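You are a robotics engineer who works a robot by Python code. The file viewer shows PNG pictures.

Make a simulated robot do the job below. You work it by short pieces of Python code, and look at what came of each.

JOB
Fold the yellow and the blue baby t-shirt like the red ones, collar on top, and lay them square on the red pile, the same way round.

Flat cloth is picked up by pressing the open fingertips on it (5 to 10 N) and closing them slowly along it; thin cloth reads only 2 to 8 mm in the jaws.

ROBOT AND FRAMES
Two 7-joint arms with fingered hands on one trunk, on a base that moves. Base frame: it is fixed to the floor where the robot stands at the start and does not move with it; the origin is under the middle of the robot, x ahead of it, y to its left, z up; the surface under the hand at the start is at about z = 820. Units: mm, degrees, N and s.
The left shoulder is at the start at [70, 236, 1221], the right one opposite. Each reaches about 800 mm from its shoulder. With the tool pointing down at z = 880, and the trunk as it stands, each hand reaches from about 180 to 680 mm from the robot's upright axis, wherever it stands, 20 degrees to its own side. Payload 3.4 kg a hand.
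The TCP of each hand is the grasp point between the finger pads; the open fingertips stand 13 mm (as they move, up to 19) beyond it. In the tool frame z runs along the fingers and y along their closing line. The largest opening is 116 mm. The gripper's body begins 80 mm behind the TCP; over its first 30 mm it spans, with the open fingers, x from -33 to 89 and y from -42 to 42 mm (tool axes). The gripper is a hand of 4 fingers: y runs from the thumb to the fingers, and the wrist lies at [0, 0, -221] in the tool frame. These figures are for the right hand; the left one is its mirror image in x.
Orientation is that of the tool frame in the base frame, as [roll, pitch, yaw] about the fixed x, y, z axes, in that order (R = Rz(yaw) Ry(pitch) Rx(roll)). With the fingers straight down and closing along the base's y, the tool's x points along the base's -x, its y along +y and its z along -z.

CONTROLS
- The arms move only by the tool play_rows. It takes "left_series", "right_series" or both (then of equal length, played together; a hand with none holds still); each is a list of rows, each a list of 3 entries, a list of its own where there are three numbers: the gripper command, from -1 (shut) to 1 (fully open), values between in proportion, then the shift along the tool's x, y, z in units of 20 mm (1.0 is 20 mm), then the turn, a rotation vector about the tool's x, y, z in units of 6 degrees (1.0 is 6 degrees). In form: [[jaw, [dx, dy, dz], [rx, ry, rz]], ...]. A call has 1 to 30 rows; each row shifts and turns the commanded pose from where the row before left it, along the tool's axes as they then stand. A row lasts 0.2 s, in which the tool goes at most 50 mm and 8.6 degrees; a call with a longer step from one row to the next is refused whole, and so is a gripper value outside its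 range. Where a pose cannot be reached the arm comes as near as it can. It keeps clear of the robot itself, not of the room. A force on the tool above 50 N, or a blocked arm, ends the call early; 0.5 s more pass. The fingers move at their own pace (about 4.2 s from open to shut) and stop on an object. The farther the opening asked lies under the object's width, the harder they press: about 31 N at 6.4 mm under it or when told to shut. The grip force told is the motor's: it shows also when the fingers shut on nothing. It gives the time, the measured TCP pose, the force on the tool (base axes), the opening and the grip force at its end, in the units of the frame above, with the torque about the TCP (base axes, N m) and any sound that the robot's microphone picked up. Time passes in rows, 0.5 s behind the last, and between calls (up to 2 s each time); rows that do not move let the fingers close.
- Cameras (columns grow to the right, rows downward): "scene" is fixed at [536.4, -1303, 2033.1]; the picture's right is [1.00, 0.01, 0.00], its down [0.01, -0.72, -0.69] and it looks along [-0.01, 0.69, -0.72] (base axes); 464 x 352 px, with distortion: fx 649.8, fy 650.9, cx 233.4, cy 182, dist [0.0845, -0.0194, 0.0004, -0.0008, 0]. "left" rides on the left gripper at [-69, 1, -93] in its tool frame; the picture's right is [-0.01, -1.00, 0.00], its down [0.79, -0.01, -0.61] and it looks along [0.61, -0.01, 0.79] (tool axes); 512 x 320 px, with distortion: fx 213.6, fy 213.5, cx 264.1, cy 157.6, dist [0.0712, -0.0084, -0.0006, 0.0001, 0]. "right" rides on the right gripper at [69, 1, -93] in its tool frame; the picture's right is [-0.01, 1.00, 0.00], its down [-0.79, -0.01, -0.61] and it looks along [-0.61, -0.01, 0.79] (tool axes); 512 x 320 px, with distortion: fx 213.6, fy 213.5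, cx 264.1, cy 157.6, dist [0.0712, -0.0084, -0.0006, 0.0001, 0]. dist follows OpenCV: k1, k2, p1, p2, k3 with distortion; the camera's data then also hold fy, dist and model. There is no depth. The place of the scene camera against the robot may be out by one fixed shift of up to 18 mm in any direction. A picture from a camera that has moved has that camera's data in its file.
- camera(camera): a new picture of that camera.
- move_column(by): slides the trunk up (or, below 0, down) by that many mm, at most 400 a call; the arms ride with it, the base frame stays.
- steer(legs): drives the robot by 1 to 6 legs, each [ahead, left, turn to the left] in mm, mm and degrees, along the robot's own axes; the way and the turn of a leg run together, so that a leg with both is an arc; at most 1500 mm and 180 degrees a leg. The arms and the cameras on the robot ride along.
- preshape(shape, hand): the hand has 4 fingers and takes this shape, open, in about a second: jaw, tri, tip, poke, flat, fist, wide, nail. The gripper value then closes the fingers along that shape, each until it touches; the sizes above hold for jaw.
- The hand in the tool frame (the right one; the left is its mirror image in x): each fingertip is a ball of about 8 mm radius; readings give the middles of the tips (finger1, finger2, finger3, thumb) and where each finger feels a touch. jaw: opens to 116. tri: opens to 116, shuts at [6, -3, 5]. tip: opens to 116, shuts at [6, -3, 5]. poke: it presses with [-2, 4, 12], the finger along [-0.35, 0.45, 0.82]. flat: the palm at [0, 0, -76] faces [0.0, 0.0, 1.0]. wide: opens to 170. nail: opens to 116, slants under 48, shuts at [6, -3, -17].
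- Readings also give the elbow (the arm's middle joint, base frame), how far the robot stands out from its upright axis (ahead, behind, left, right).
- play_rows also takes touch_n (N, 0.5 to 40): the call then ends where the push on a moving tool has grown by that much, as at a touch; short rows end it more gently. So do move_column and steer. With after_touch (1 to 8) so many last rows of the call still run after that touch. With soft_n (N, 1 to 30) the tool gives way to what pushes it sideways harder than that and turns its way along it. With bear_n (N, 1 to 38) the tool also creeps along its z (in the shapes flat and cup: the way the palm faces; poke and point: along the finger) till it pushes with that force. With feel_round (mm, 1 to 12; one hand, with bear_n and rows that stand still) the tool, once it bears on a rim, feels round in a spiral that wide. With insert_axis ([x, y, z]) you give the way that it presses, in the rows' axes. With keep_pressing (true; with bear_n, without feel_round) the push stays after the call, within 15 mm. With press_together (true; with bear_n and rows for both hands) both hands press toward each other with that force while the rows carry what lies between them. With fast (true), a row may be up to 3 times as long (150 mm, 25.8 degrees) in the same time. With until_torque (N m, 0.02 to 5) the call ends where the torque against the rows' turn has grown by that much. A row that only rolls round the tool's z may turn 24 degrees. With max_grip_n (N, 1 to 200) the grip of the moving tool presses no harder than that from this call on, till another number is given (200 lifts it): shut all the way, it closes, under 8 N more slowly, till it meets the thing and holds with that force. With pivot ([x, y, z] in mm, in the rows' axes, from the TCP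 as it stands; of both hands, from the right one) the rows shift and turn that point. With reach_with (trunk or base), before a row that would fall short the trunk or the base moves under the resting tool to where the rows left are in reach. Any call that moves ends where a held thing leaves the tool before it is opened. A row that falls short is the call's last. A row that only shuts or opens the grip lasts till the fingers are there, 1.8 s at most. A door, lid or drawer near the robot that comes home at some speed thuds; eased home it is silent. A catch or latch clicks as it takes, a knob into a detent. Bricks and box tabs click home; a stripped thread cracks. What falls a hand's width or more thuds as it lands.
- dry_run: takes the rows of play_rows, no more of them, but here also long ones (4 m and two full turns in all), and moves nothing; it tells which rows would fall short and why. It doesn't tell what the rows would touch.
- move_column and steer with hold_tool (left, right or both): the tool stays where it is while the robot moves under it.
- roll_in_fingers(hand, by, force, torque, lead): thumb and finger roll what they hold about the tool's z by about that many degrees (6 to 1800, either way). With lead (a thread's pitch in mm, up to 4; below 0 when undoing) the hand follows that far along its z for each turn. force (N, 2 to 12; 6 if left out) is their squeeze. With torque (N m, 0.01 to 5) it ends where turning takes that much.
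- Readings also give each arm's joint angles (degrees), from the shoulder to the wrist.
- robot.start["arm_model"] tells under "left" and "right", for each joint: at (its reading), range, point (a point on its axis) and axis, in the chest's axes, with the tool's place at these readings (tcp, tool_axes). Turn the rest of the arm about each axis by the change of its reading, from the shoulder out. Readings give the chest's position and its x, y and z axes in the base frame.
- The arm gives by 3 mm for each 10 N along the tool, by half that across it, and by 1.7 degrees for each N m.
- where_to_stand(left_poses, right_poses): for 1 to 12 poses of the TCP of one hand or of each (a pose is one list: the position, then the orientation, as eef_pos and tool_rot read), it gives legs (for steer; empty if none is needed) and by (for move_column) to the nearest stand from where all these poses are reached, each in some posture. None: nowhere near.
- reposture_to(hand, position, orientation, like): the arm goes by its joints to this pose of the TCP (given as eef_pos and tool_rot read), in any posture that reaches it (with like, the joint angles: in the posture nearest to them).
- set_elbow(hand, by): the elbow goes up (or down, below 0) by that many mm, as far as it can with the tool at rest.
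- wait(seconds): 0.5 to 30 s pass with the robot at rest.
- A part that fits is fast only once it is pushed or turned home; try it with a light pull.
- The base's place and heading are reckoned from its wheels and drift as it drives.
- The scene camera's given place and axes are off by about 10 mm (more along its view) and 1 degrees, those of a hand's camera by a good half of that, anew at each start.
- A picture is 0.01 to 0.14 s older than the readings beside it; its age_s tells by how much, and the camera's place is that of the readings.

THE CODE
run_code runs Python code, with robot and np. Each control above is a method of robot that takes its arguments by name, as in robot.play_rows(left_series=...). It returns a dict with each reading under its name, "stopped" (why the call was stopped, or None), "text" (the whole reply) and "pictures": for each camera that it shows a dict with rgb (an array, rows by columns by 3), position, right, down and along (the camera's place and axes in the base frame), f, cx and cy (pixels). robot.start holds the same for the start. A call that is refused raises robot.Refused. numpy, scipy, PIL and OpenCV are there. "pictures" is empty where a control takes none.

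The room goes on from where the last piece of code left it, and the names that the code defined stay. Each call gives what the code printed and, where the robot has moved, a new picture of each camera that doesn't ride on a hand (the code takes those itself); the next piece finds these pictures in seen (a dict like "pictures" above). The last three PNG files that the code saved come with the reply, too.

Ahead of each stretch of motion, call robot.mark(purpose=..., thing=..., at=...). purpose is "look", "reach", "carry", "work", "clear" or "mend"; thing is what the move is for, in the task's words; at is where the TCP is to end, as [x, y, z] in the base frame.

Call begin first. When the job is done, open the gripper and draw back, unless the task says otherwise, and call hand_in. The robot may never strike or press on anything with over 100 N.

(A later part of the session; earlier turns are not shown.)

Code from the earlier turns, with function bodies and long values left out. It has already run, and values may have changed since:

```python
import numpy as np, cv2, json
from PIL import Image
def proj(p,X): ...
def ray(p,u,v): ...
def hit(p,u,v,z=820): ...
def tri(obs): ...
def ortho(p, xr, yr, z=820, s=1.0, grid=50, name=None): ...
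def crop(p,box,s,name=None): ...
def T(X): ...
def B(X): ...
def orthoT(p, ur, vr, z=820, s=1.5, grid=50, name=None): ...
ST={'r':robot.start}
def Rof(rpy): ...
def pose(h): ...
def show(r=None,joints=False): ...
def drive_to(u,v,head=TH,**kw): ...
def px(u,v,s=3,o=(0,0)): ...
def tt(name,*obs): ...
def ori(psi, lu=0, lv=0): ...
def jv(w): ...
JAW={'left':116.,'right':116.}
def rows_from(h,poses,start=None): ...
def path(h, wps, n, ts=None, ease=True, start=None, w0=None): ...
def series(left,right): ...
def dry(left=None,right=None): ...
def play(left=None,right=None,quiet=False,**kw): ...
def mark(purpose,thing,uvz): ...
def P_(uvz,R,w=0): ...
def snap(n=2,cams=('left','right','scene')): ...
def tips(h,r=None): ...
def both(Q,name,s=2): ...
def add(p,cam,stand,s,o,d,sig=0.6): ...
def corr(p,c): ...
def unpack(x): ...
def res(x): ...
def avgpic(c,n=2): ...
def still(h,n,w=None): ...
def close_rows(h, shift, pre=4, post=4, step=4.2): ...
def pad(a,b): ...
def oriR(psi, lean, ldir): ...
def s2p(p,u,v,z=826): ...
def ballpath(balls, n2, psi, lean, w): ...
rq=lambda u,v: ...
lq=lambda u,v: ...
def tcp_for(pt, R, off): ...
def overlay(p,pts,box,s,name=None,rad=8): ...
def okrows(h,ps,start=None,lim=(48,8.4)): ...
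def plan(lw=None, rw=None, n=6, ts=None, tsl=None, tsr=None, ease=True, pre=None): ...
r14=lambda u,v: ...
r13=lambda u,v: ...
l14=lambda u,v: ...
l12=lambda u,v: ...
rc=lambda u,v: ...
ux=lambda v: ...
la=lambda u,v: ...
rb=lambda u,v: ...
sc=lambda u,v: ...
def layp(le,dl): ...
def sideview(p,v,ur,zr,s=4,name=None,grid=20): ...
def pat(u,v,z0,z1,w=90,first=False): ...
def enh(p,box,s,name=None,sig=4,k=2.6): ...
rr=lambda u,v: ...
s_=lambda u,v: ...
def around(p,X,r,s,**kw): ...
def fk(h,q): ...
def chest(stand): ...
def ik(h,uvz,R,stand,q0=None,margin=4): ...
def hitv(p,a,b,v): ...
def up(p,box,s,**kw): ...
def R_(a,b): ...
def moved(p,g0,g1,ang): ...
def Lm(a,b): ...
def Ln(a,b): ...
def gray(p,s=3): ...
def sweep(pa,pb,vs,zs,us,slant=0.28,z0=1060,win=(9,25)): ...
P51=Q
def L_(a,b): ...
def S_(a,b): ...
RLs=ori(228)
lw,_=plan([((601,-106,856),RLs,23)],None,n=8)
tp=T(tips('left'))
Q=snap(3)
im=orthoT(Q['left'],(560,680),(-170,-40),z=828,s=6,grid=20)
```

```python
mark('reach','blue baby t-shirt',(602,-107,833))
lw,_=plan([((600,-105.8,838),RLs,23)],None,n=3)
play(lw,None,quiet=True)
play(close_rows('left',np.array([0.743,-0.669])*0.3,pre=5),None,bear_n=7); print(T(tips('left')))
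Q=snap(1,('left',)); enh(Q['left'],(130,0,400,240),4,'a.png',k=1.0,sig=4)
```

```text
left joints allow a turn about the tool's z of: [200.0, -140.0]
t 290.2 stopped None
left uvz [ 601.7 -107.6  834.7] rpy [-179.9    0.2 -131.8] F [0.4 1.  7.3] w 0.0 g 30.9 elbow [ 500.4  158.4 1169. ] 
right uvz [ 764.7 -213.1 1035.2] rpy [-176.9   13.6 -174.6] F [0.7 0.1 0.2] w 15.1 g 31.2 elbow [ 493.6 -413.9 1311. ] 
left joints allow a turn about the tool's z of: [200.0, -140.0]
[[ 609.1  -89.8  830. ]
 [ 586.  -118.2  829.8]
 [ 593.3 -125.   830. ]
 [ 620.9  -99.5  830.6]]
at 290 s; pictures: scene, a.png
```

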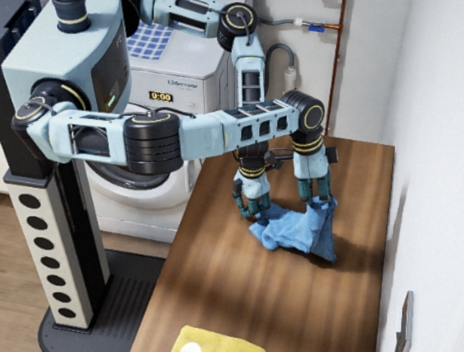

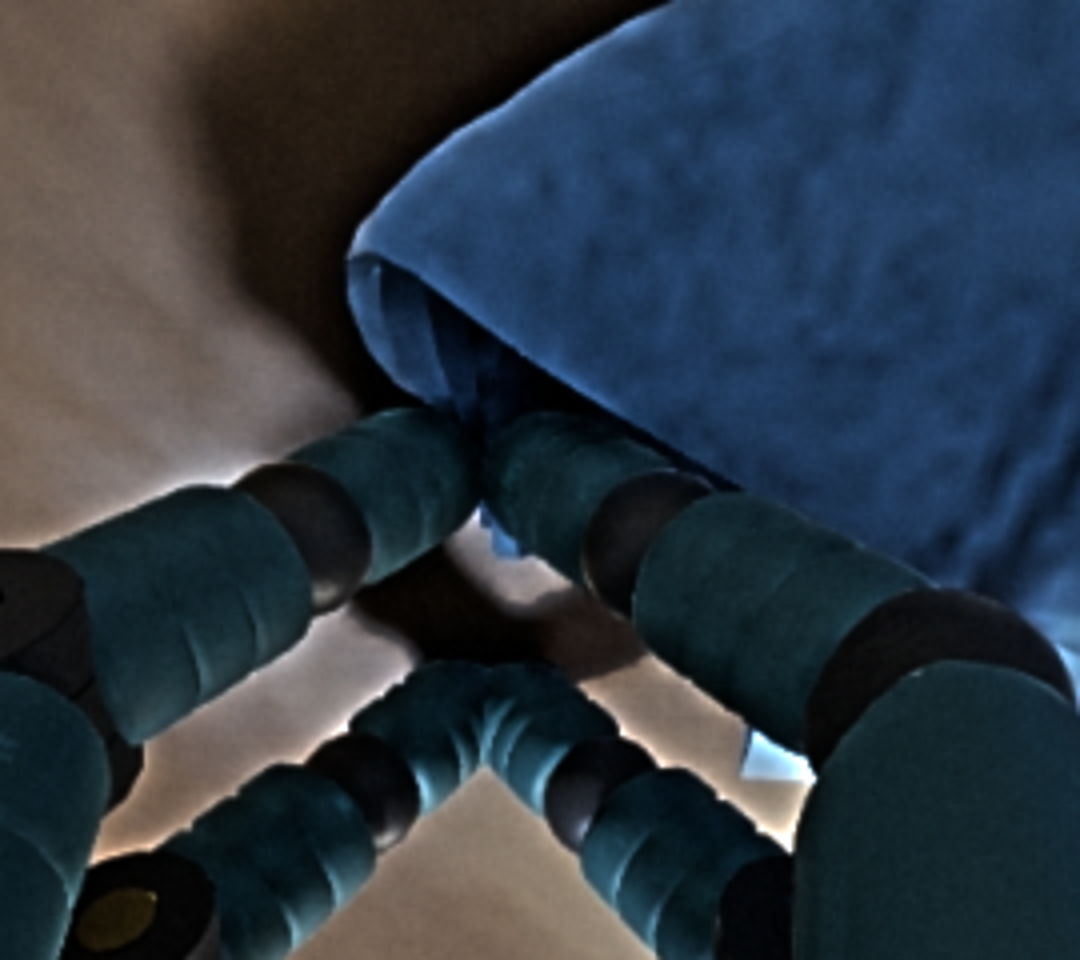

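```python
st=(169.2,-100.1,1.85,1221); JAW['left']=0
LW=[((582,-92,880),ori(196),0),((530,-58,1020),ori(112),0),((478,-25,1170),ori(28),0)]
RW=[((768,-190,1050),oriR(200,16,180),0),((785,-105,1110),oriR(245,24,195),0),((808,-15,1170),oriR(292,32,208),0)]
l1=path('left',LW,18,ts=[.18,.58,1]); r1=path('right',RW,18,ts=[.18,.58,1])
def chk(h,ps,q=None,every=3):
    q=q if q is not None else ST['r'][h+'_joint angles']
    for i,(p,R,w) in enumerate(ps):
        q,e,pts=ik(h,T(p),R,st,q0=q,margin=3)
        if i%every==every-1 or i==len(ps)-1 or e>2: print(h,i,np.round(T(p)),np.round(q),round(e,1),np.round(pts[3]))
    return q
ql=chk('left',l1); qr=chk('right',r1)
l2=path('left',[((478,-130,1070),ori(26,0,-8),0),((478,-310,850),ori(24,0,-5),0)],15,start=l1[-1][:2],w0=0)
r2=path('right',[((815,-120,1070),oriR(296,28,208),0),((830,-300,850),oriR(300,16,190),0)],15,start=r1[-1][:2],w0=0)
chk('left',l2,ql); chk('right',r2,qr);
```

```text
left 2 [590. -98. 861.] [  84.   11. -108.   89.  -96.   71.   16.] 0.0 [ 502.  176. 1185.]
left 5 [569. -83. 914.] [  90.   17. -106.  101.  -92.   75.  -15.] 0.0 [ 499.  203. 1216.]
left 8 [540. -65. 991.] [ 98.  24. -99. 112. -85.  82. -56.] 0.0 [ 488.  233. 1253.]
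left 11 [ 513.  -47. 1067.] [103.  29. -89. 119. -77.  91. -97.] 0.0 [ 474.  255. 1278.]
left 14 [ 492.  -34. 1130.] [ 106.   31.  -80.  120.  -69.   99. -130.] 0.0 [ 465.  265. 1294.]
left 17 [ 478.  -25. 1170.] [ 107.   31.  -73.  119.  -64.  105. -150.] 0.0 [ 462.  266. 1302.]
right 2 [ 766. -200. 1044.] [ 113.   23. -117.   79.  -79.   69.  129.] 0.0 [ 495. -409. 1310.]
right 5 [ 771. -170. 1063.] [ 113.   21. -115.   78.  -80.   68.  114.] 0.0 [ 497. -396. 1316.]
right 8 [ 781. -123. 1098.] [ 114.   16. -111.   74.  -80.   68.   92.] 0.0 [ 500. -371. 1322.]
right 11 [ 792.  -77. 1129.] [ 114.   10. -107.   67.  -81.   67.   69.] 0.0 [ 502. -343. 1324.]
right 14 [ 801.  -39. 1154.] [ 113.    4. -104.   59.  -80.   66.   48.] 0.0 [ 502. -315. 1323.]
right 17 [ 808.  -15. 1170.] [ 112.   -0. -102.   52.  -79.   66.   33.] 0.0 [ 501. -294. 1320.]
left 2 [ 478.  -71. 1129.] [ 105.   20.  -79.  116.  -69.  102. -146.] 0.0 [ 484.  217. 1297.]
left 5 [ 478. -139. 1060.] [ 101.    3.  -88.  104.  -77.   97. -144.] 0.0 [ 501.  134. 1277.]
left 8 [ 478. -213.  977.] [  94.  -12.  -97.   89.  -85.   89. -146.] 0.0 [ 495.   63. 1236.]
left 11 [ 478. -274.  900.] [  66.  -20.  -90.   74. -113.   95. -153.] 12.2 [ 462.   27. 1123.]
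left 12 [ 478. -289.  880.] [  62.  -20.  -90.   73. -118.   92. -155.] 21.7 [ 454.   26. 1107.]
left 13 [ 478. -301.  863.] [  59.  -20.  -90.   72. -121.   90. -156.] 29.5 [ 447.   26. 1094.]
left 14 [ 478. -310.  850.] [  57.  -20.  -90.   71. -124.   88. -157.] 35.3 [ 442.   26. 1085.]
right 2 [ 811.  -61. 1129.] [ 110.    9. -104.   62.  -81.   63.   32.] 0.0 [ 507. -339. 1309.]
right 5 [ 816. -129. 1060.] [ 105.   19. -108.   70.  -84.   58.   27.] 0.0 [ 508. -389. 1284.]
right 8 [ 821. -203.  977.] [  98.   25. -112.   69.  -85.   55.   19.] 0.0 [ 507. -416. 1249.]
right 11 [ 827. -264.  900.] [  90.   26. -114.   61.  -84.   52.    8.] 0.0 [ 507. -420. 1211.]
right 14 [ 830. -300.  850.] [  83.   24. -114.   50.  -83.   51.   -0.] 0.0 [ 507. -410. 1181.]
at 290 s; pictures: none, as the robot has not moved
```

```python
mark('work','blue baby t-shirt',(478,-25,1170))
play(l1,r1,fast=True); print(T(tips('left')))
Q=snap(1); P54=Q; both(Q,'a.png'); crop(Q['scene'],(140,0,400,260),4,'b.png')
```

```text
t 295.1 stopped None
left uvz [ 480.2  -23.3 1168.1] rpy [179.8   0.1  28.2] F [ 1.7 -0.6 -0.1] w 0.0 g 31.2 elbow [ 459.2  269.1 1305. ] 
right uvz [ 808.2  -13.7 1170.1] rpy [-147.9    3.3  -67.3] F [-0.1 -0.4 -0.3] w 15.0 g 30.9 elbow [ 500.1 -296.7 1320. ] 
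left joints allow a turn about the tool's z of: [20.0, -360.0]
right joints allow a turn about the tool's z of: [140.0, -200.0]
[[ 467.1  -37.5 1163.4]
 [ 498.5  -18.6 1163.3]
 [ 494.    -9.8 1163.4]
 [ 459.2  -25.6 1164.6]]
at 297 s; pictures: scene, a.png, b.png
```

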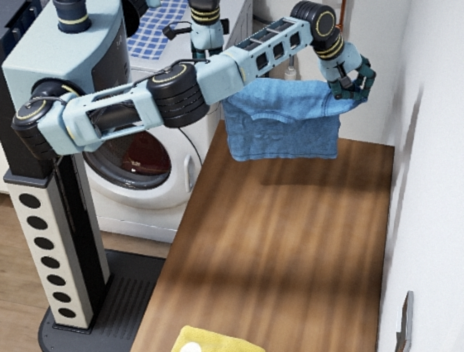

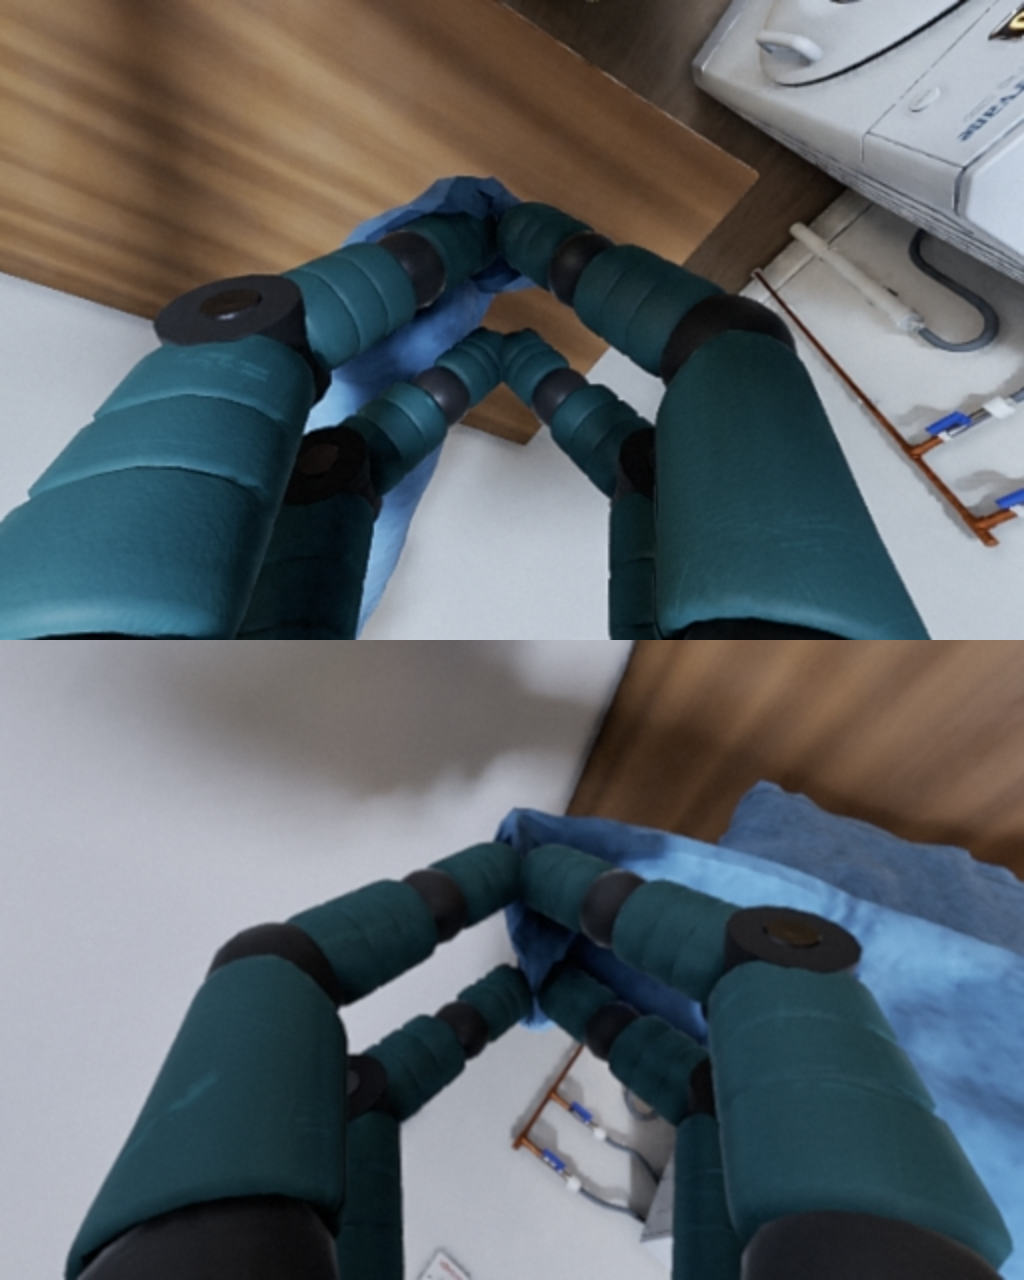

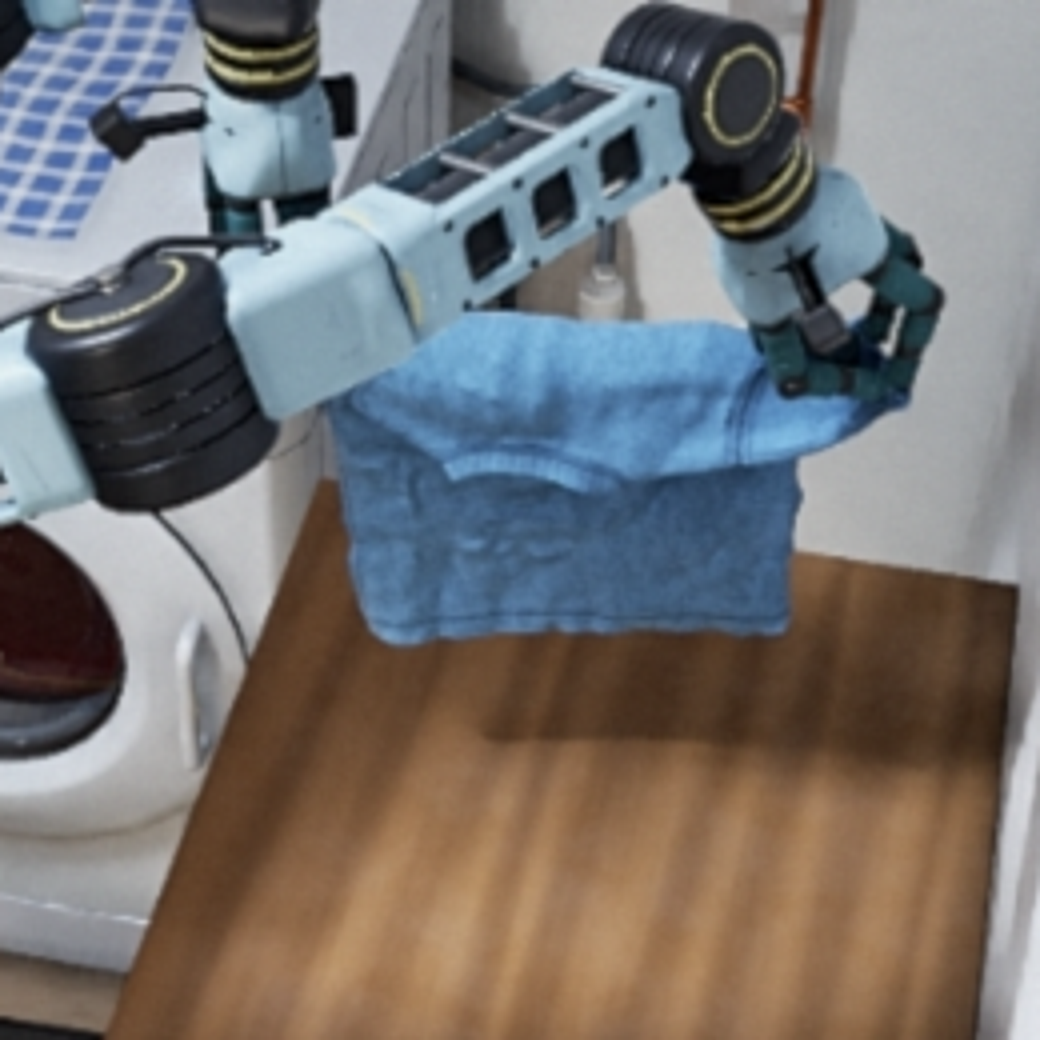

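```python
ts=[.16,.48,.74,.84,.93,1]
LW=[((481,-55,1105),ori(27,0,0),0),((484,-170,1003),ori(26,0,4),0),((487,-266,928),ori(25,0,14),0),((487,-263,880),ori(25,0,14),0),((487,-254,846),ori(25,0,13),0),((487,-272,842),ori(25,0,15),0)]
RW=[((810,-48,1107),oriR(293,30,206),0),((816,-168,1003),oriR(296,24,195),0),((821,-268,928),oriR(298,18,170),0),((822,-266,880),oriR(299,17,165),0),((823,-257,848),oriR(300,16,170),0),((823,-275,845),oriR(300,15,175),0)]
l2,r2=plan(LW,RW,n=20,ts=ts,ease=False); print(len(l2))
q=ST['r']['left_joint angles']; emax=0
for p,R,w in l2: q,e,_=ik('left',T(p),R,st,q0=q,margin=2); emax=max(emax,e)
print(emax,np.round(q))
if emax<3:
    mark('work','blue baby t-shirt',(823,-275,845))
    play(l2,r2); print(T(tips('left')))
    Q=snap(1); P55=Q; both(Q,'a.png'); crop(Q['scene'],(170,150,400,352),5,'b.png')
```

```text
20
0.00021950712008029274 [  74.   -9. -107.   84. -106.   60. -149.]
t 302.9 stopped None
left uvz [ 484.1 -272.2  841.3] rpy [166.8   6.3  24. ] F [2.2 0.1 1.6] w 0.0 g 30.7 elbow [ 487.3   75.5 1146. ] 
right uvz [ 823.4 -277.8  847. ] rpy [-167.7   -8.8  -60.6] F [-0.3  0.1 -0.1] w 15.0 g 31.2 elbow [ 511.4 -392.5 1185. ] 
left joints allow a turn about the tool's z of: [20.0, -310.0]
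right joints allow a turn about the tool's z of: [170.0, -170.0]
[[ 470.1 -286.3  840.1]
 [ 502.6 -269.9  835.7]
 [ 498.7 -261.1  833.6]
 [ 462.9 -274.   838.3]]
at 303 s; pictures: scene, a.png, b.png
```

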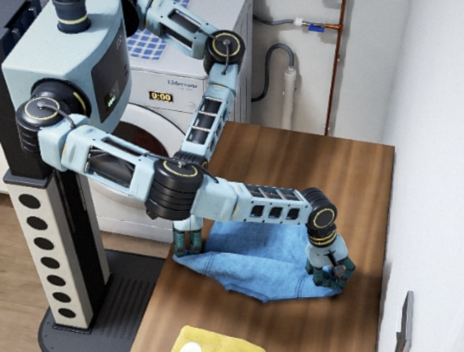

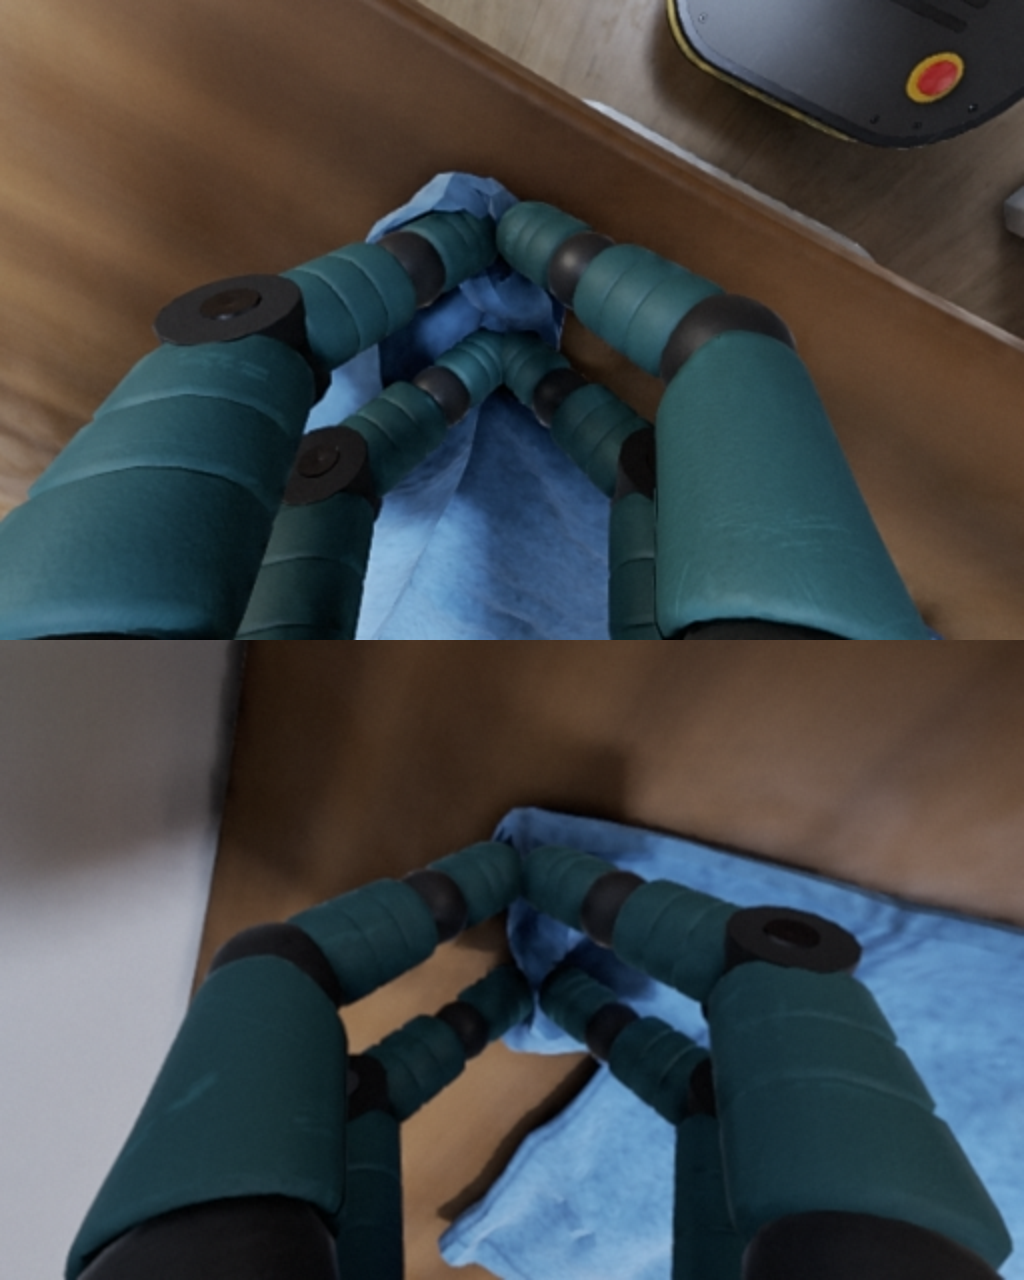

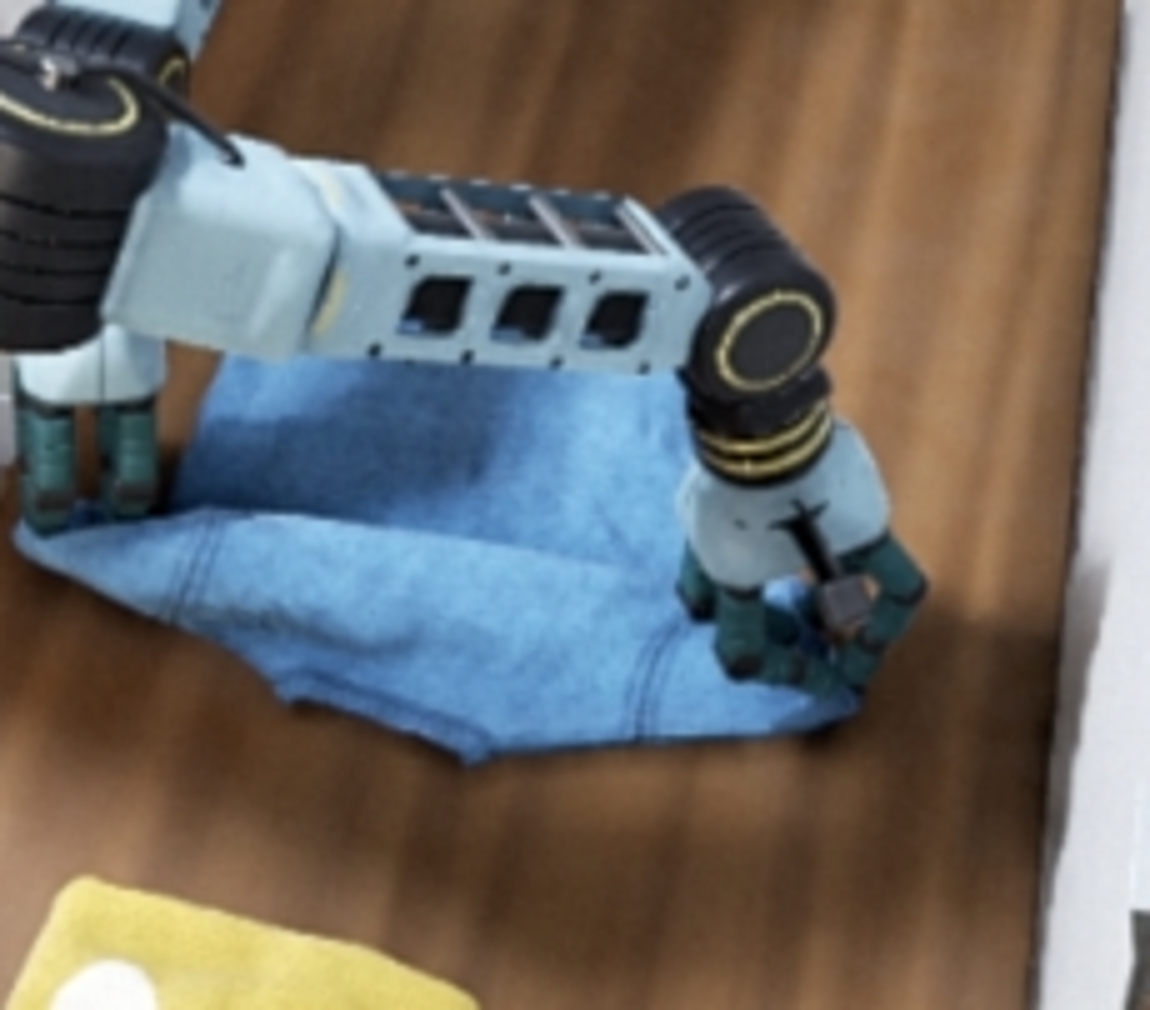

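```python
Q=snap(2); P55=Q
orthoT(Q['scene'],(420,900),(-430,60),z=826,s=2.2,name='a.png')
a=orthoT(Q['left'],(420,900),(-430,60),z=826,s=1.5); b=orthoT(Q['right'],(420,900),(-430,60),z=826,s=1.5)
Image.fromarray(np.hstack([a,b])).save('b.png')
```

```text
at 303 s; pictures: a.png, b.png
```

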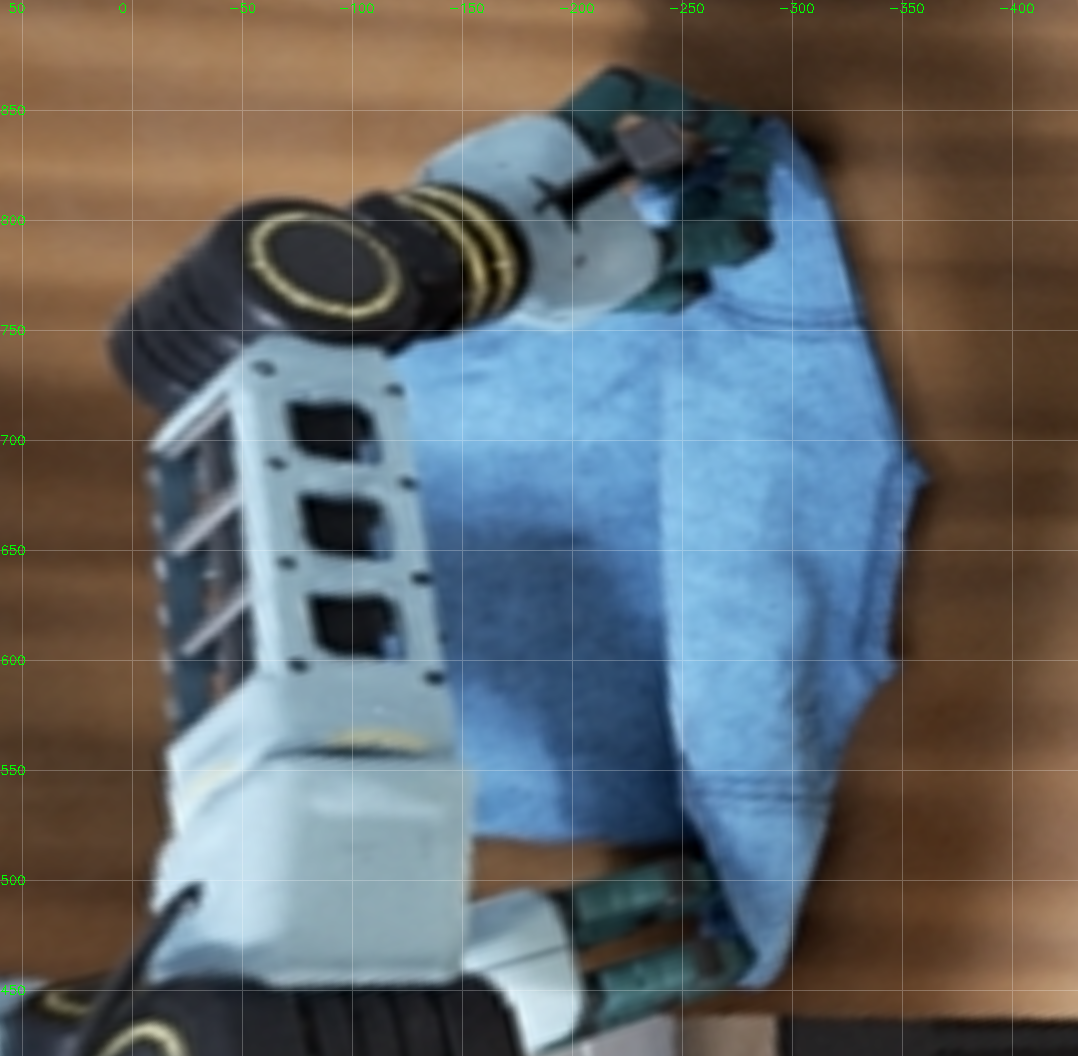

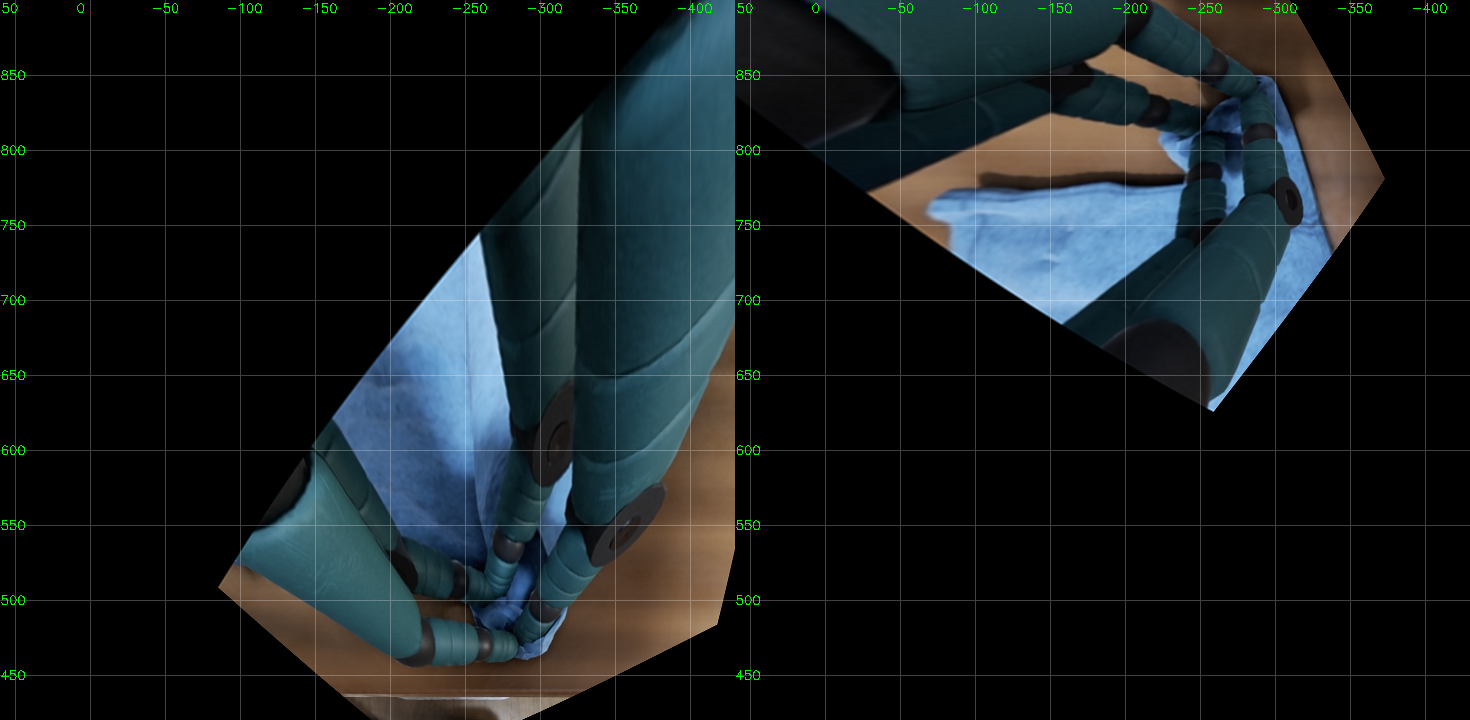

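```python
def TP(pair,R): return tcp_for(pair,R,[-19,0,3])
ts=[.35,.72,1]
Ra,Rb,Rc_=ori(75,0,16),ori(125,0,21),ori(150,0,24)
LW=[(TP((464,-296,880),Ra),Ra,0),(TP((460,-345,872),Rb),Rb,0),(TP((458,-372,838),Rc_),Rc_,0)]
RW=[((826,-293,885),oriR(300,15,175),0),((830,-340,877),oriR(300,15,180),0),((832,-367,844),oriR(300,15,180),0)]
l2=path('left',LW,13,ts=ts); r2=path('right',RW,13,ts=ts)
emax=0
for h,ps in (('left',l2),('right',r2)):
    q=ST['r'][h+'_joint angles']
    for p,R,w in ps: q,e,_=ik(h,T(p),R,st,q0=q,margin=2); emax=max(emax,e)
    print(emax,np.round(q))
if emax<3:
    mark('work','blue baby t-shirt',(832,-367,844))
    play(l2,r2,fast=True); print(T(tips('left')))
    Q=snap(2); P56=Q; both(Q,'a.png'); orthoT(Q['scene'],(420,900),(-500,-10),z=826,s=2.2,name='b.png')
```

```text
0.0007766426585895052 [  55.  -19.  -97.   73. -125.   62.  -26.]
0.0007766426585895052 [  82.   28. -113.   46.  -82.   52.   -9.]
t 306.2 stopped None
left uvz [ 441.8 -362.1  837.7] rpy [-158.7   11.5  152.2] F [2.4 0.1 2.6] w 0.0 g 31.2 elbow [ 441.8   31.5 1083. ] 
right uvz [ 832.3 -367.3  843.9] rpy [-166.9   -7.5  -61.1] F [-0.3  0.4  0.5] w 15.0 g 30.8 elbow [ 498.6 -431.3 1177. ] 
left joints allow a turn about the tool's z of: [120.0, 0.0]
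right joints allow a turn about the tool's z of: [180.0, -160.0]
[[ 460.7 -367.4  834.7]
 [ 428.1 -352.1  828. ]
 [ 423.  -359.8  831.7]
 [ 453.7 -378.5  840.4]]
at 306 s; pictures: scene, a.png, b.png
```

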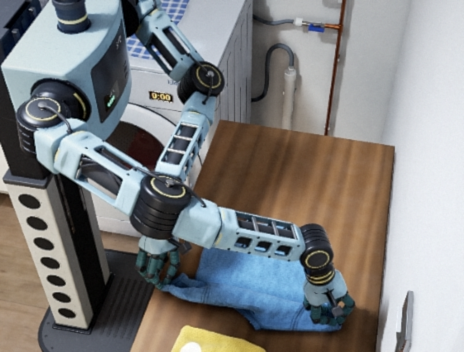

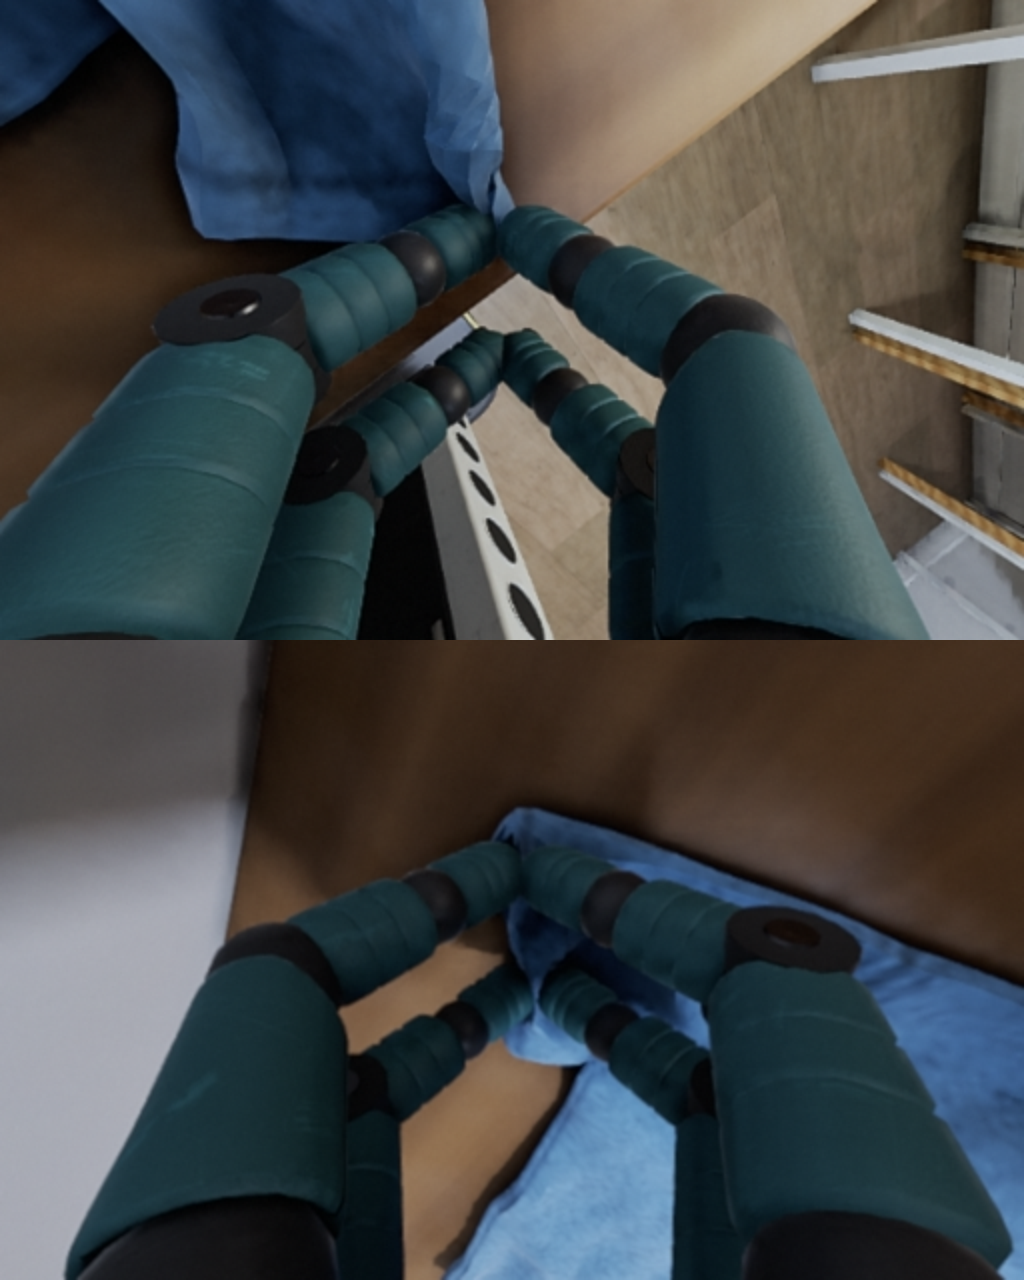

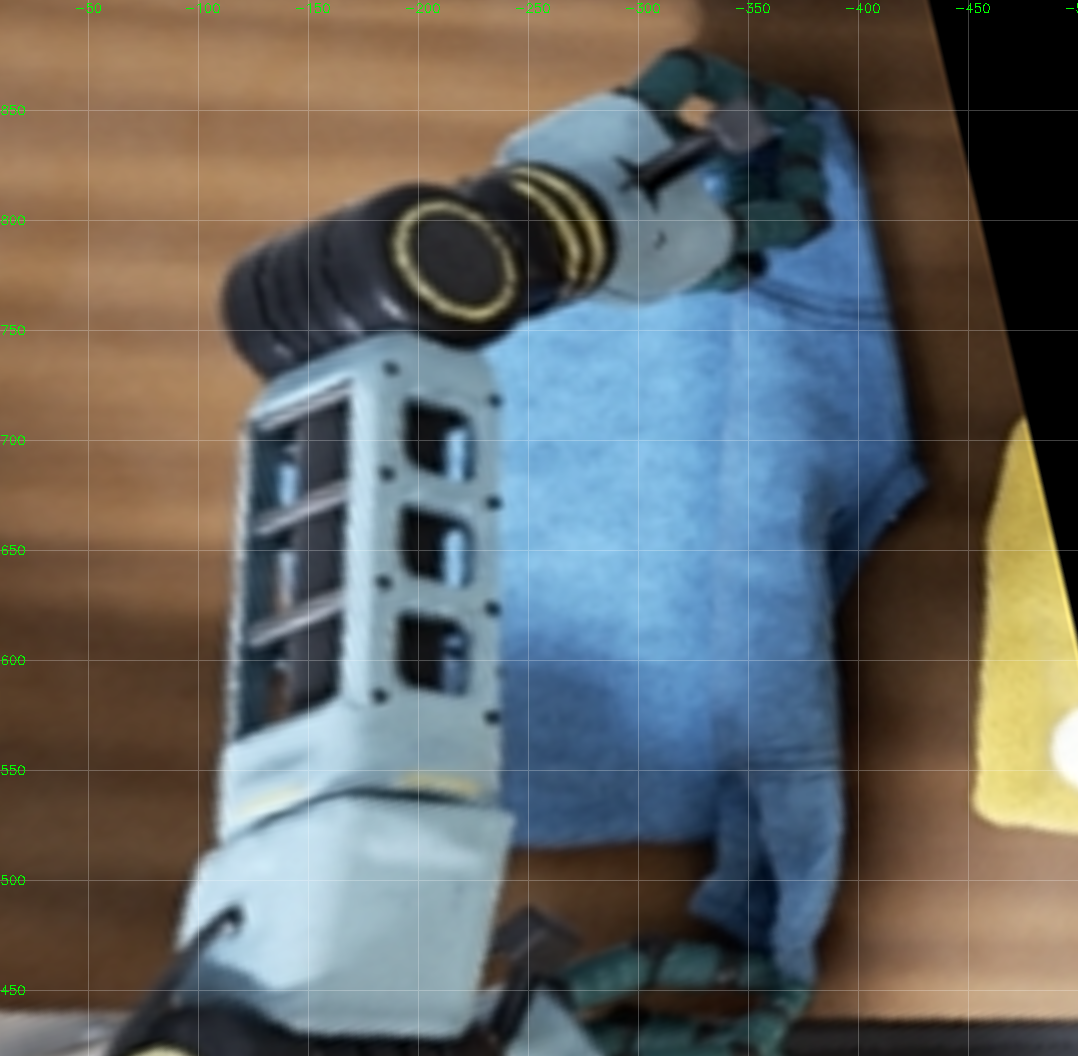

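```python
ts=[.42,.58,1]
Ra,Rb=ori(150,0,22),ori(150,0,18)
LW=[(TP((470,-366,918),Ra),Ra,0),(TP((470,-360,915),Ra),Ra,0),(TP((466,-338,839),Rb),Rb,0)]
RW=[((826,-362,912),ori(300,-15,18),0),((826,-356,908),ori(300,-15,18),0),((840,-336,845),ori(300,-15,4),0)]
l2=path('left',LW,11,ts=ts,ease=False); r2=path('right',RW,11,ts=ts,ease=False)
mark('mend','blue baby t-shirt',(840,-336,845))
play(l2,r2); print(T(tips('left')))
Q=snap(2); P57=Q; both(Q,'a.png'); orthoT(Q['scene'],(420,900),(-500,-10),z=826,s=2.2,name='b.png');
```

```text
t 309.0 stopped None
left uvz [ 449.1 -328.1  839.4] rpy [-164.2    9.4  151.2] F [ 2.7 -0.   2.5] w 0.0 g 30.4 elbow [ 452.1   45.1 1088. ] 
right uvz [ 840.1 -335.2  845. ] rpy [-169.   -10.8  -60.9] F [-0.2 -0.2  0.2] w 15.0 g 30.5 elbow [ 509.1 -396.1 1177. ] 
left joints allow a turn about the tool's z of: [150.0, -80.0]
right joints allow a turn about the tool's z of: [180.0, -160.0]
[[ 468.  -333.1  836.1]
 [ 435.4 -317.2  830.6]
 [ 430.3 -325.2  833.4]
 [ 460.9 -344.7  840.6]]
at 310 s; pictures: scene, a.png, b.png
```

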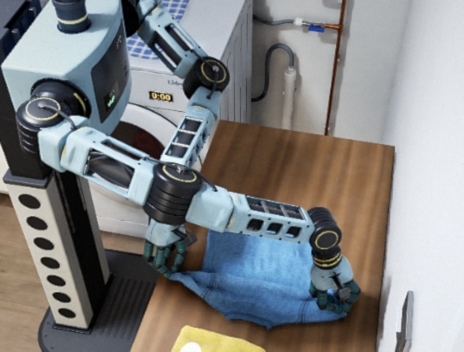

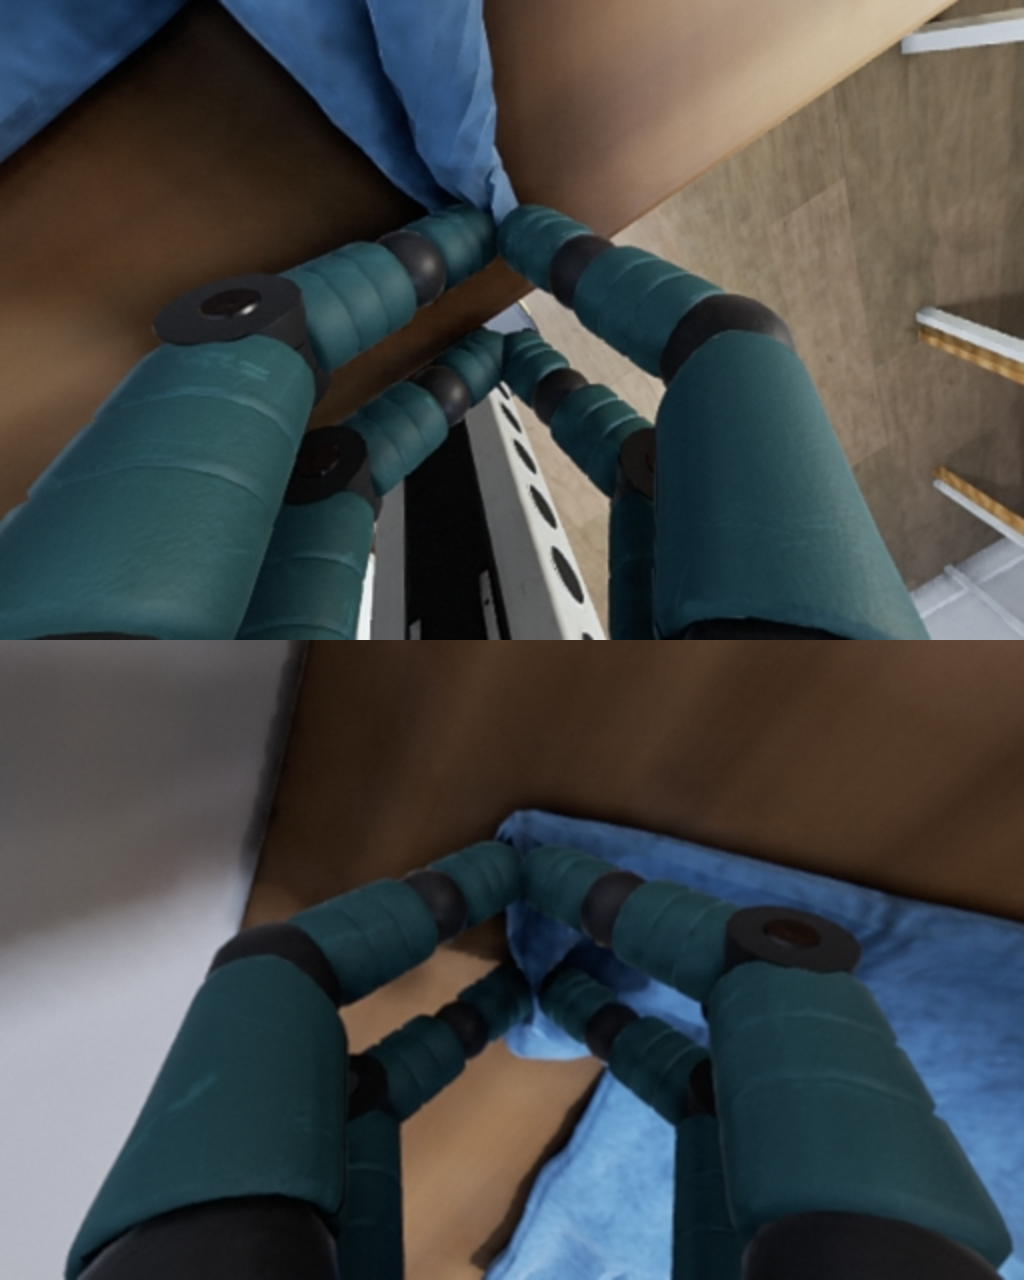

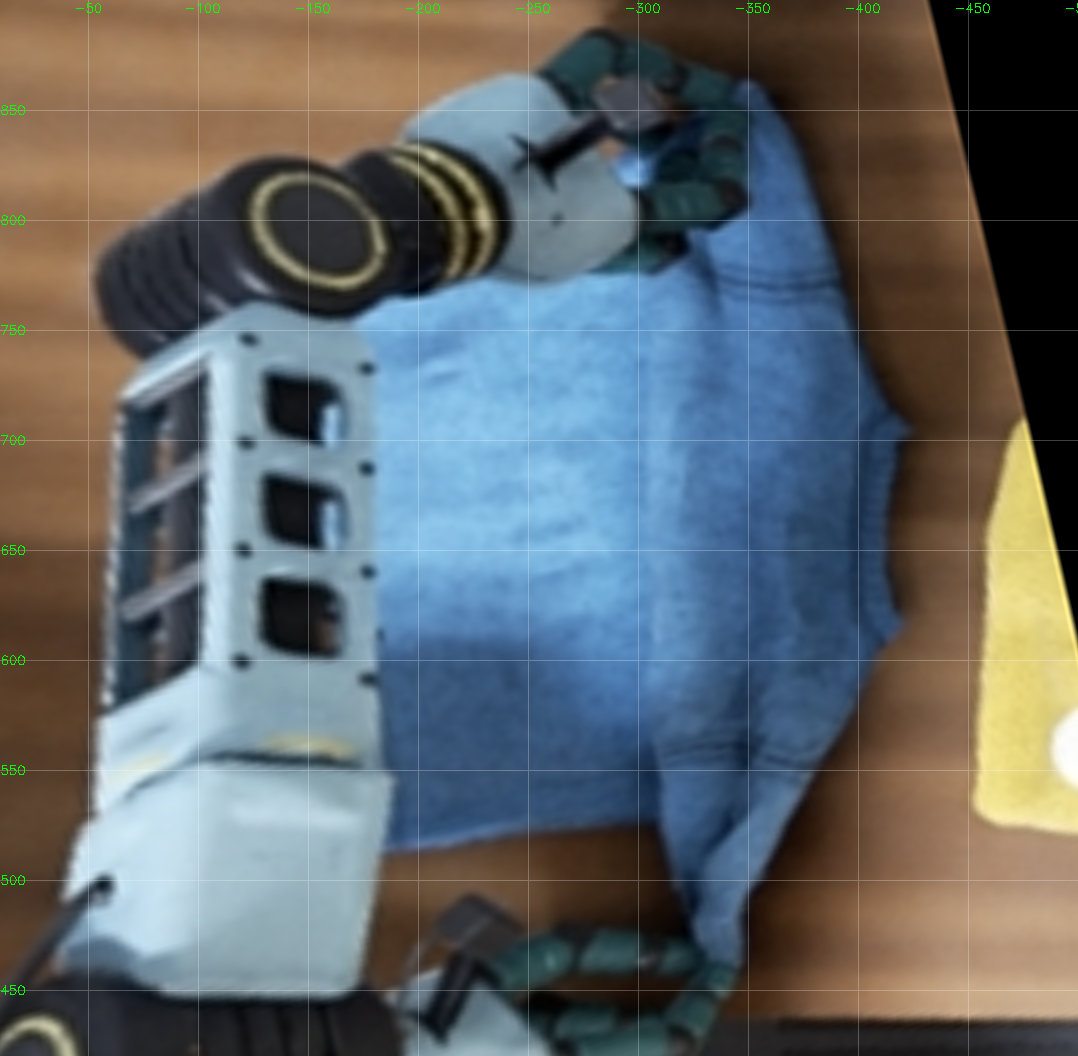

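```python
Ra=ori(150,0,22)
LW=[(TP((472,-348,862),Ra),Ra,0),(TP((472,-372,856),Ra),Ra,0),(TP((470,-380,838),Ra),Ra,0)]
l2=path('left',LW,6,ts=[.38,.75,1],ease=False)
mark('work','blue baby t-shirt',LW[-1][0])
play(l2,None); print(T(tips('left')))
Q=snap(2); P58=Q; crop(Q['left'],(0,0,512,320),2,'a.png'); orthoT(Q['scene'],(420,900),(-500,-10),z=826,s=2.2,name='b.png');
```

```text
t 310.8 stopped None
left uvz [ 455.9 -358.3  856.1] rpy [-160.8   10.4  151.8] F [2.1 0.4 2.4] w 0.0 g 30.9 elbow [ 447.6   28.7 1094. ] 
right uvz [ 840.2 -335.6  845.1] rpy [-169.   -10.8  -60.9] F [ 0.1 -0.4  0. ] w 15.0 g 31.2 elbow [ 509.1 -396.1 1177. ] 
left hand out of reach, approached as far as the arm can: row 5 (row 5: the arm would meet the robot's body; short by 9.0 mm and 0.0 degrees)
left joints allow a turn about the tool's z of: [150.0, 0.0]
[[ 474.8 -363.5  852.9]
 [ 442.2 -348.   846.9]
 [ 437.1 -355.8  850.2]
 [ 467.8 -374.8  858.1]]
at 311 s; pictures: scene, a.png, b.png
```

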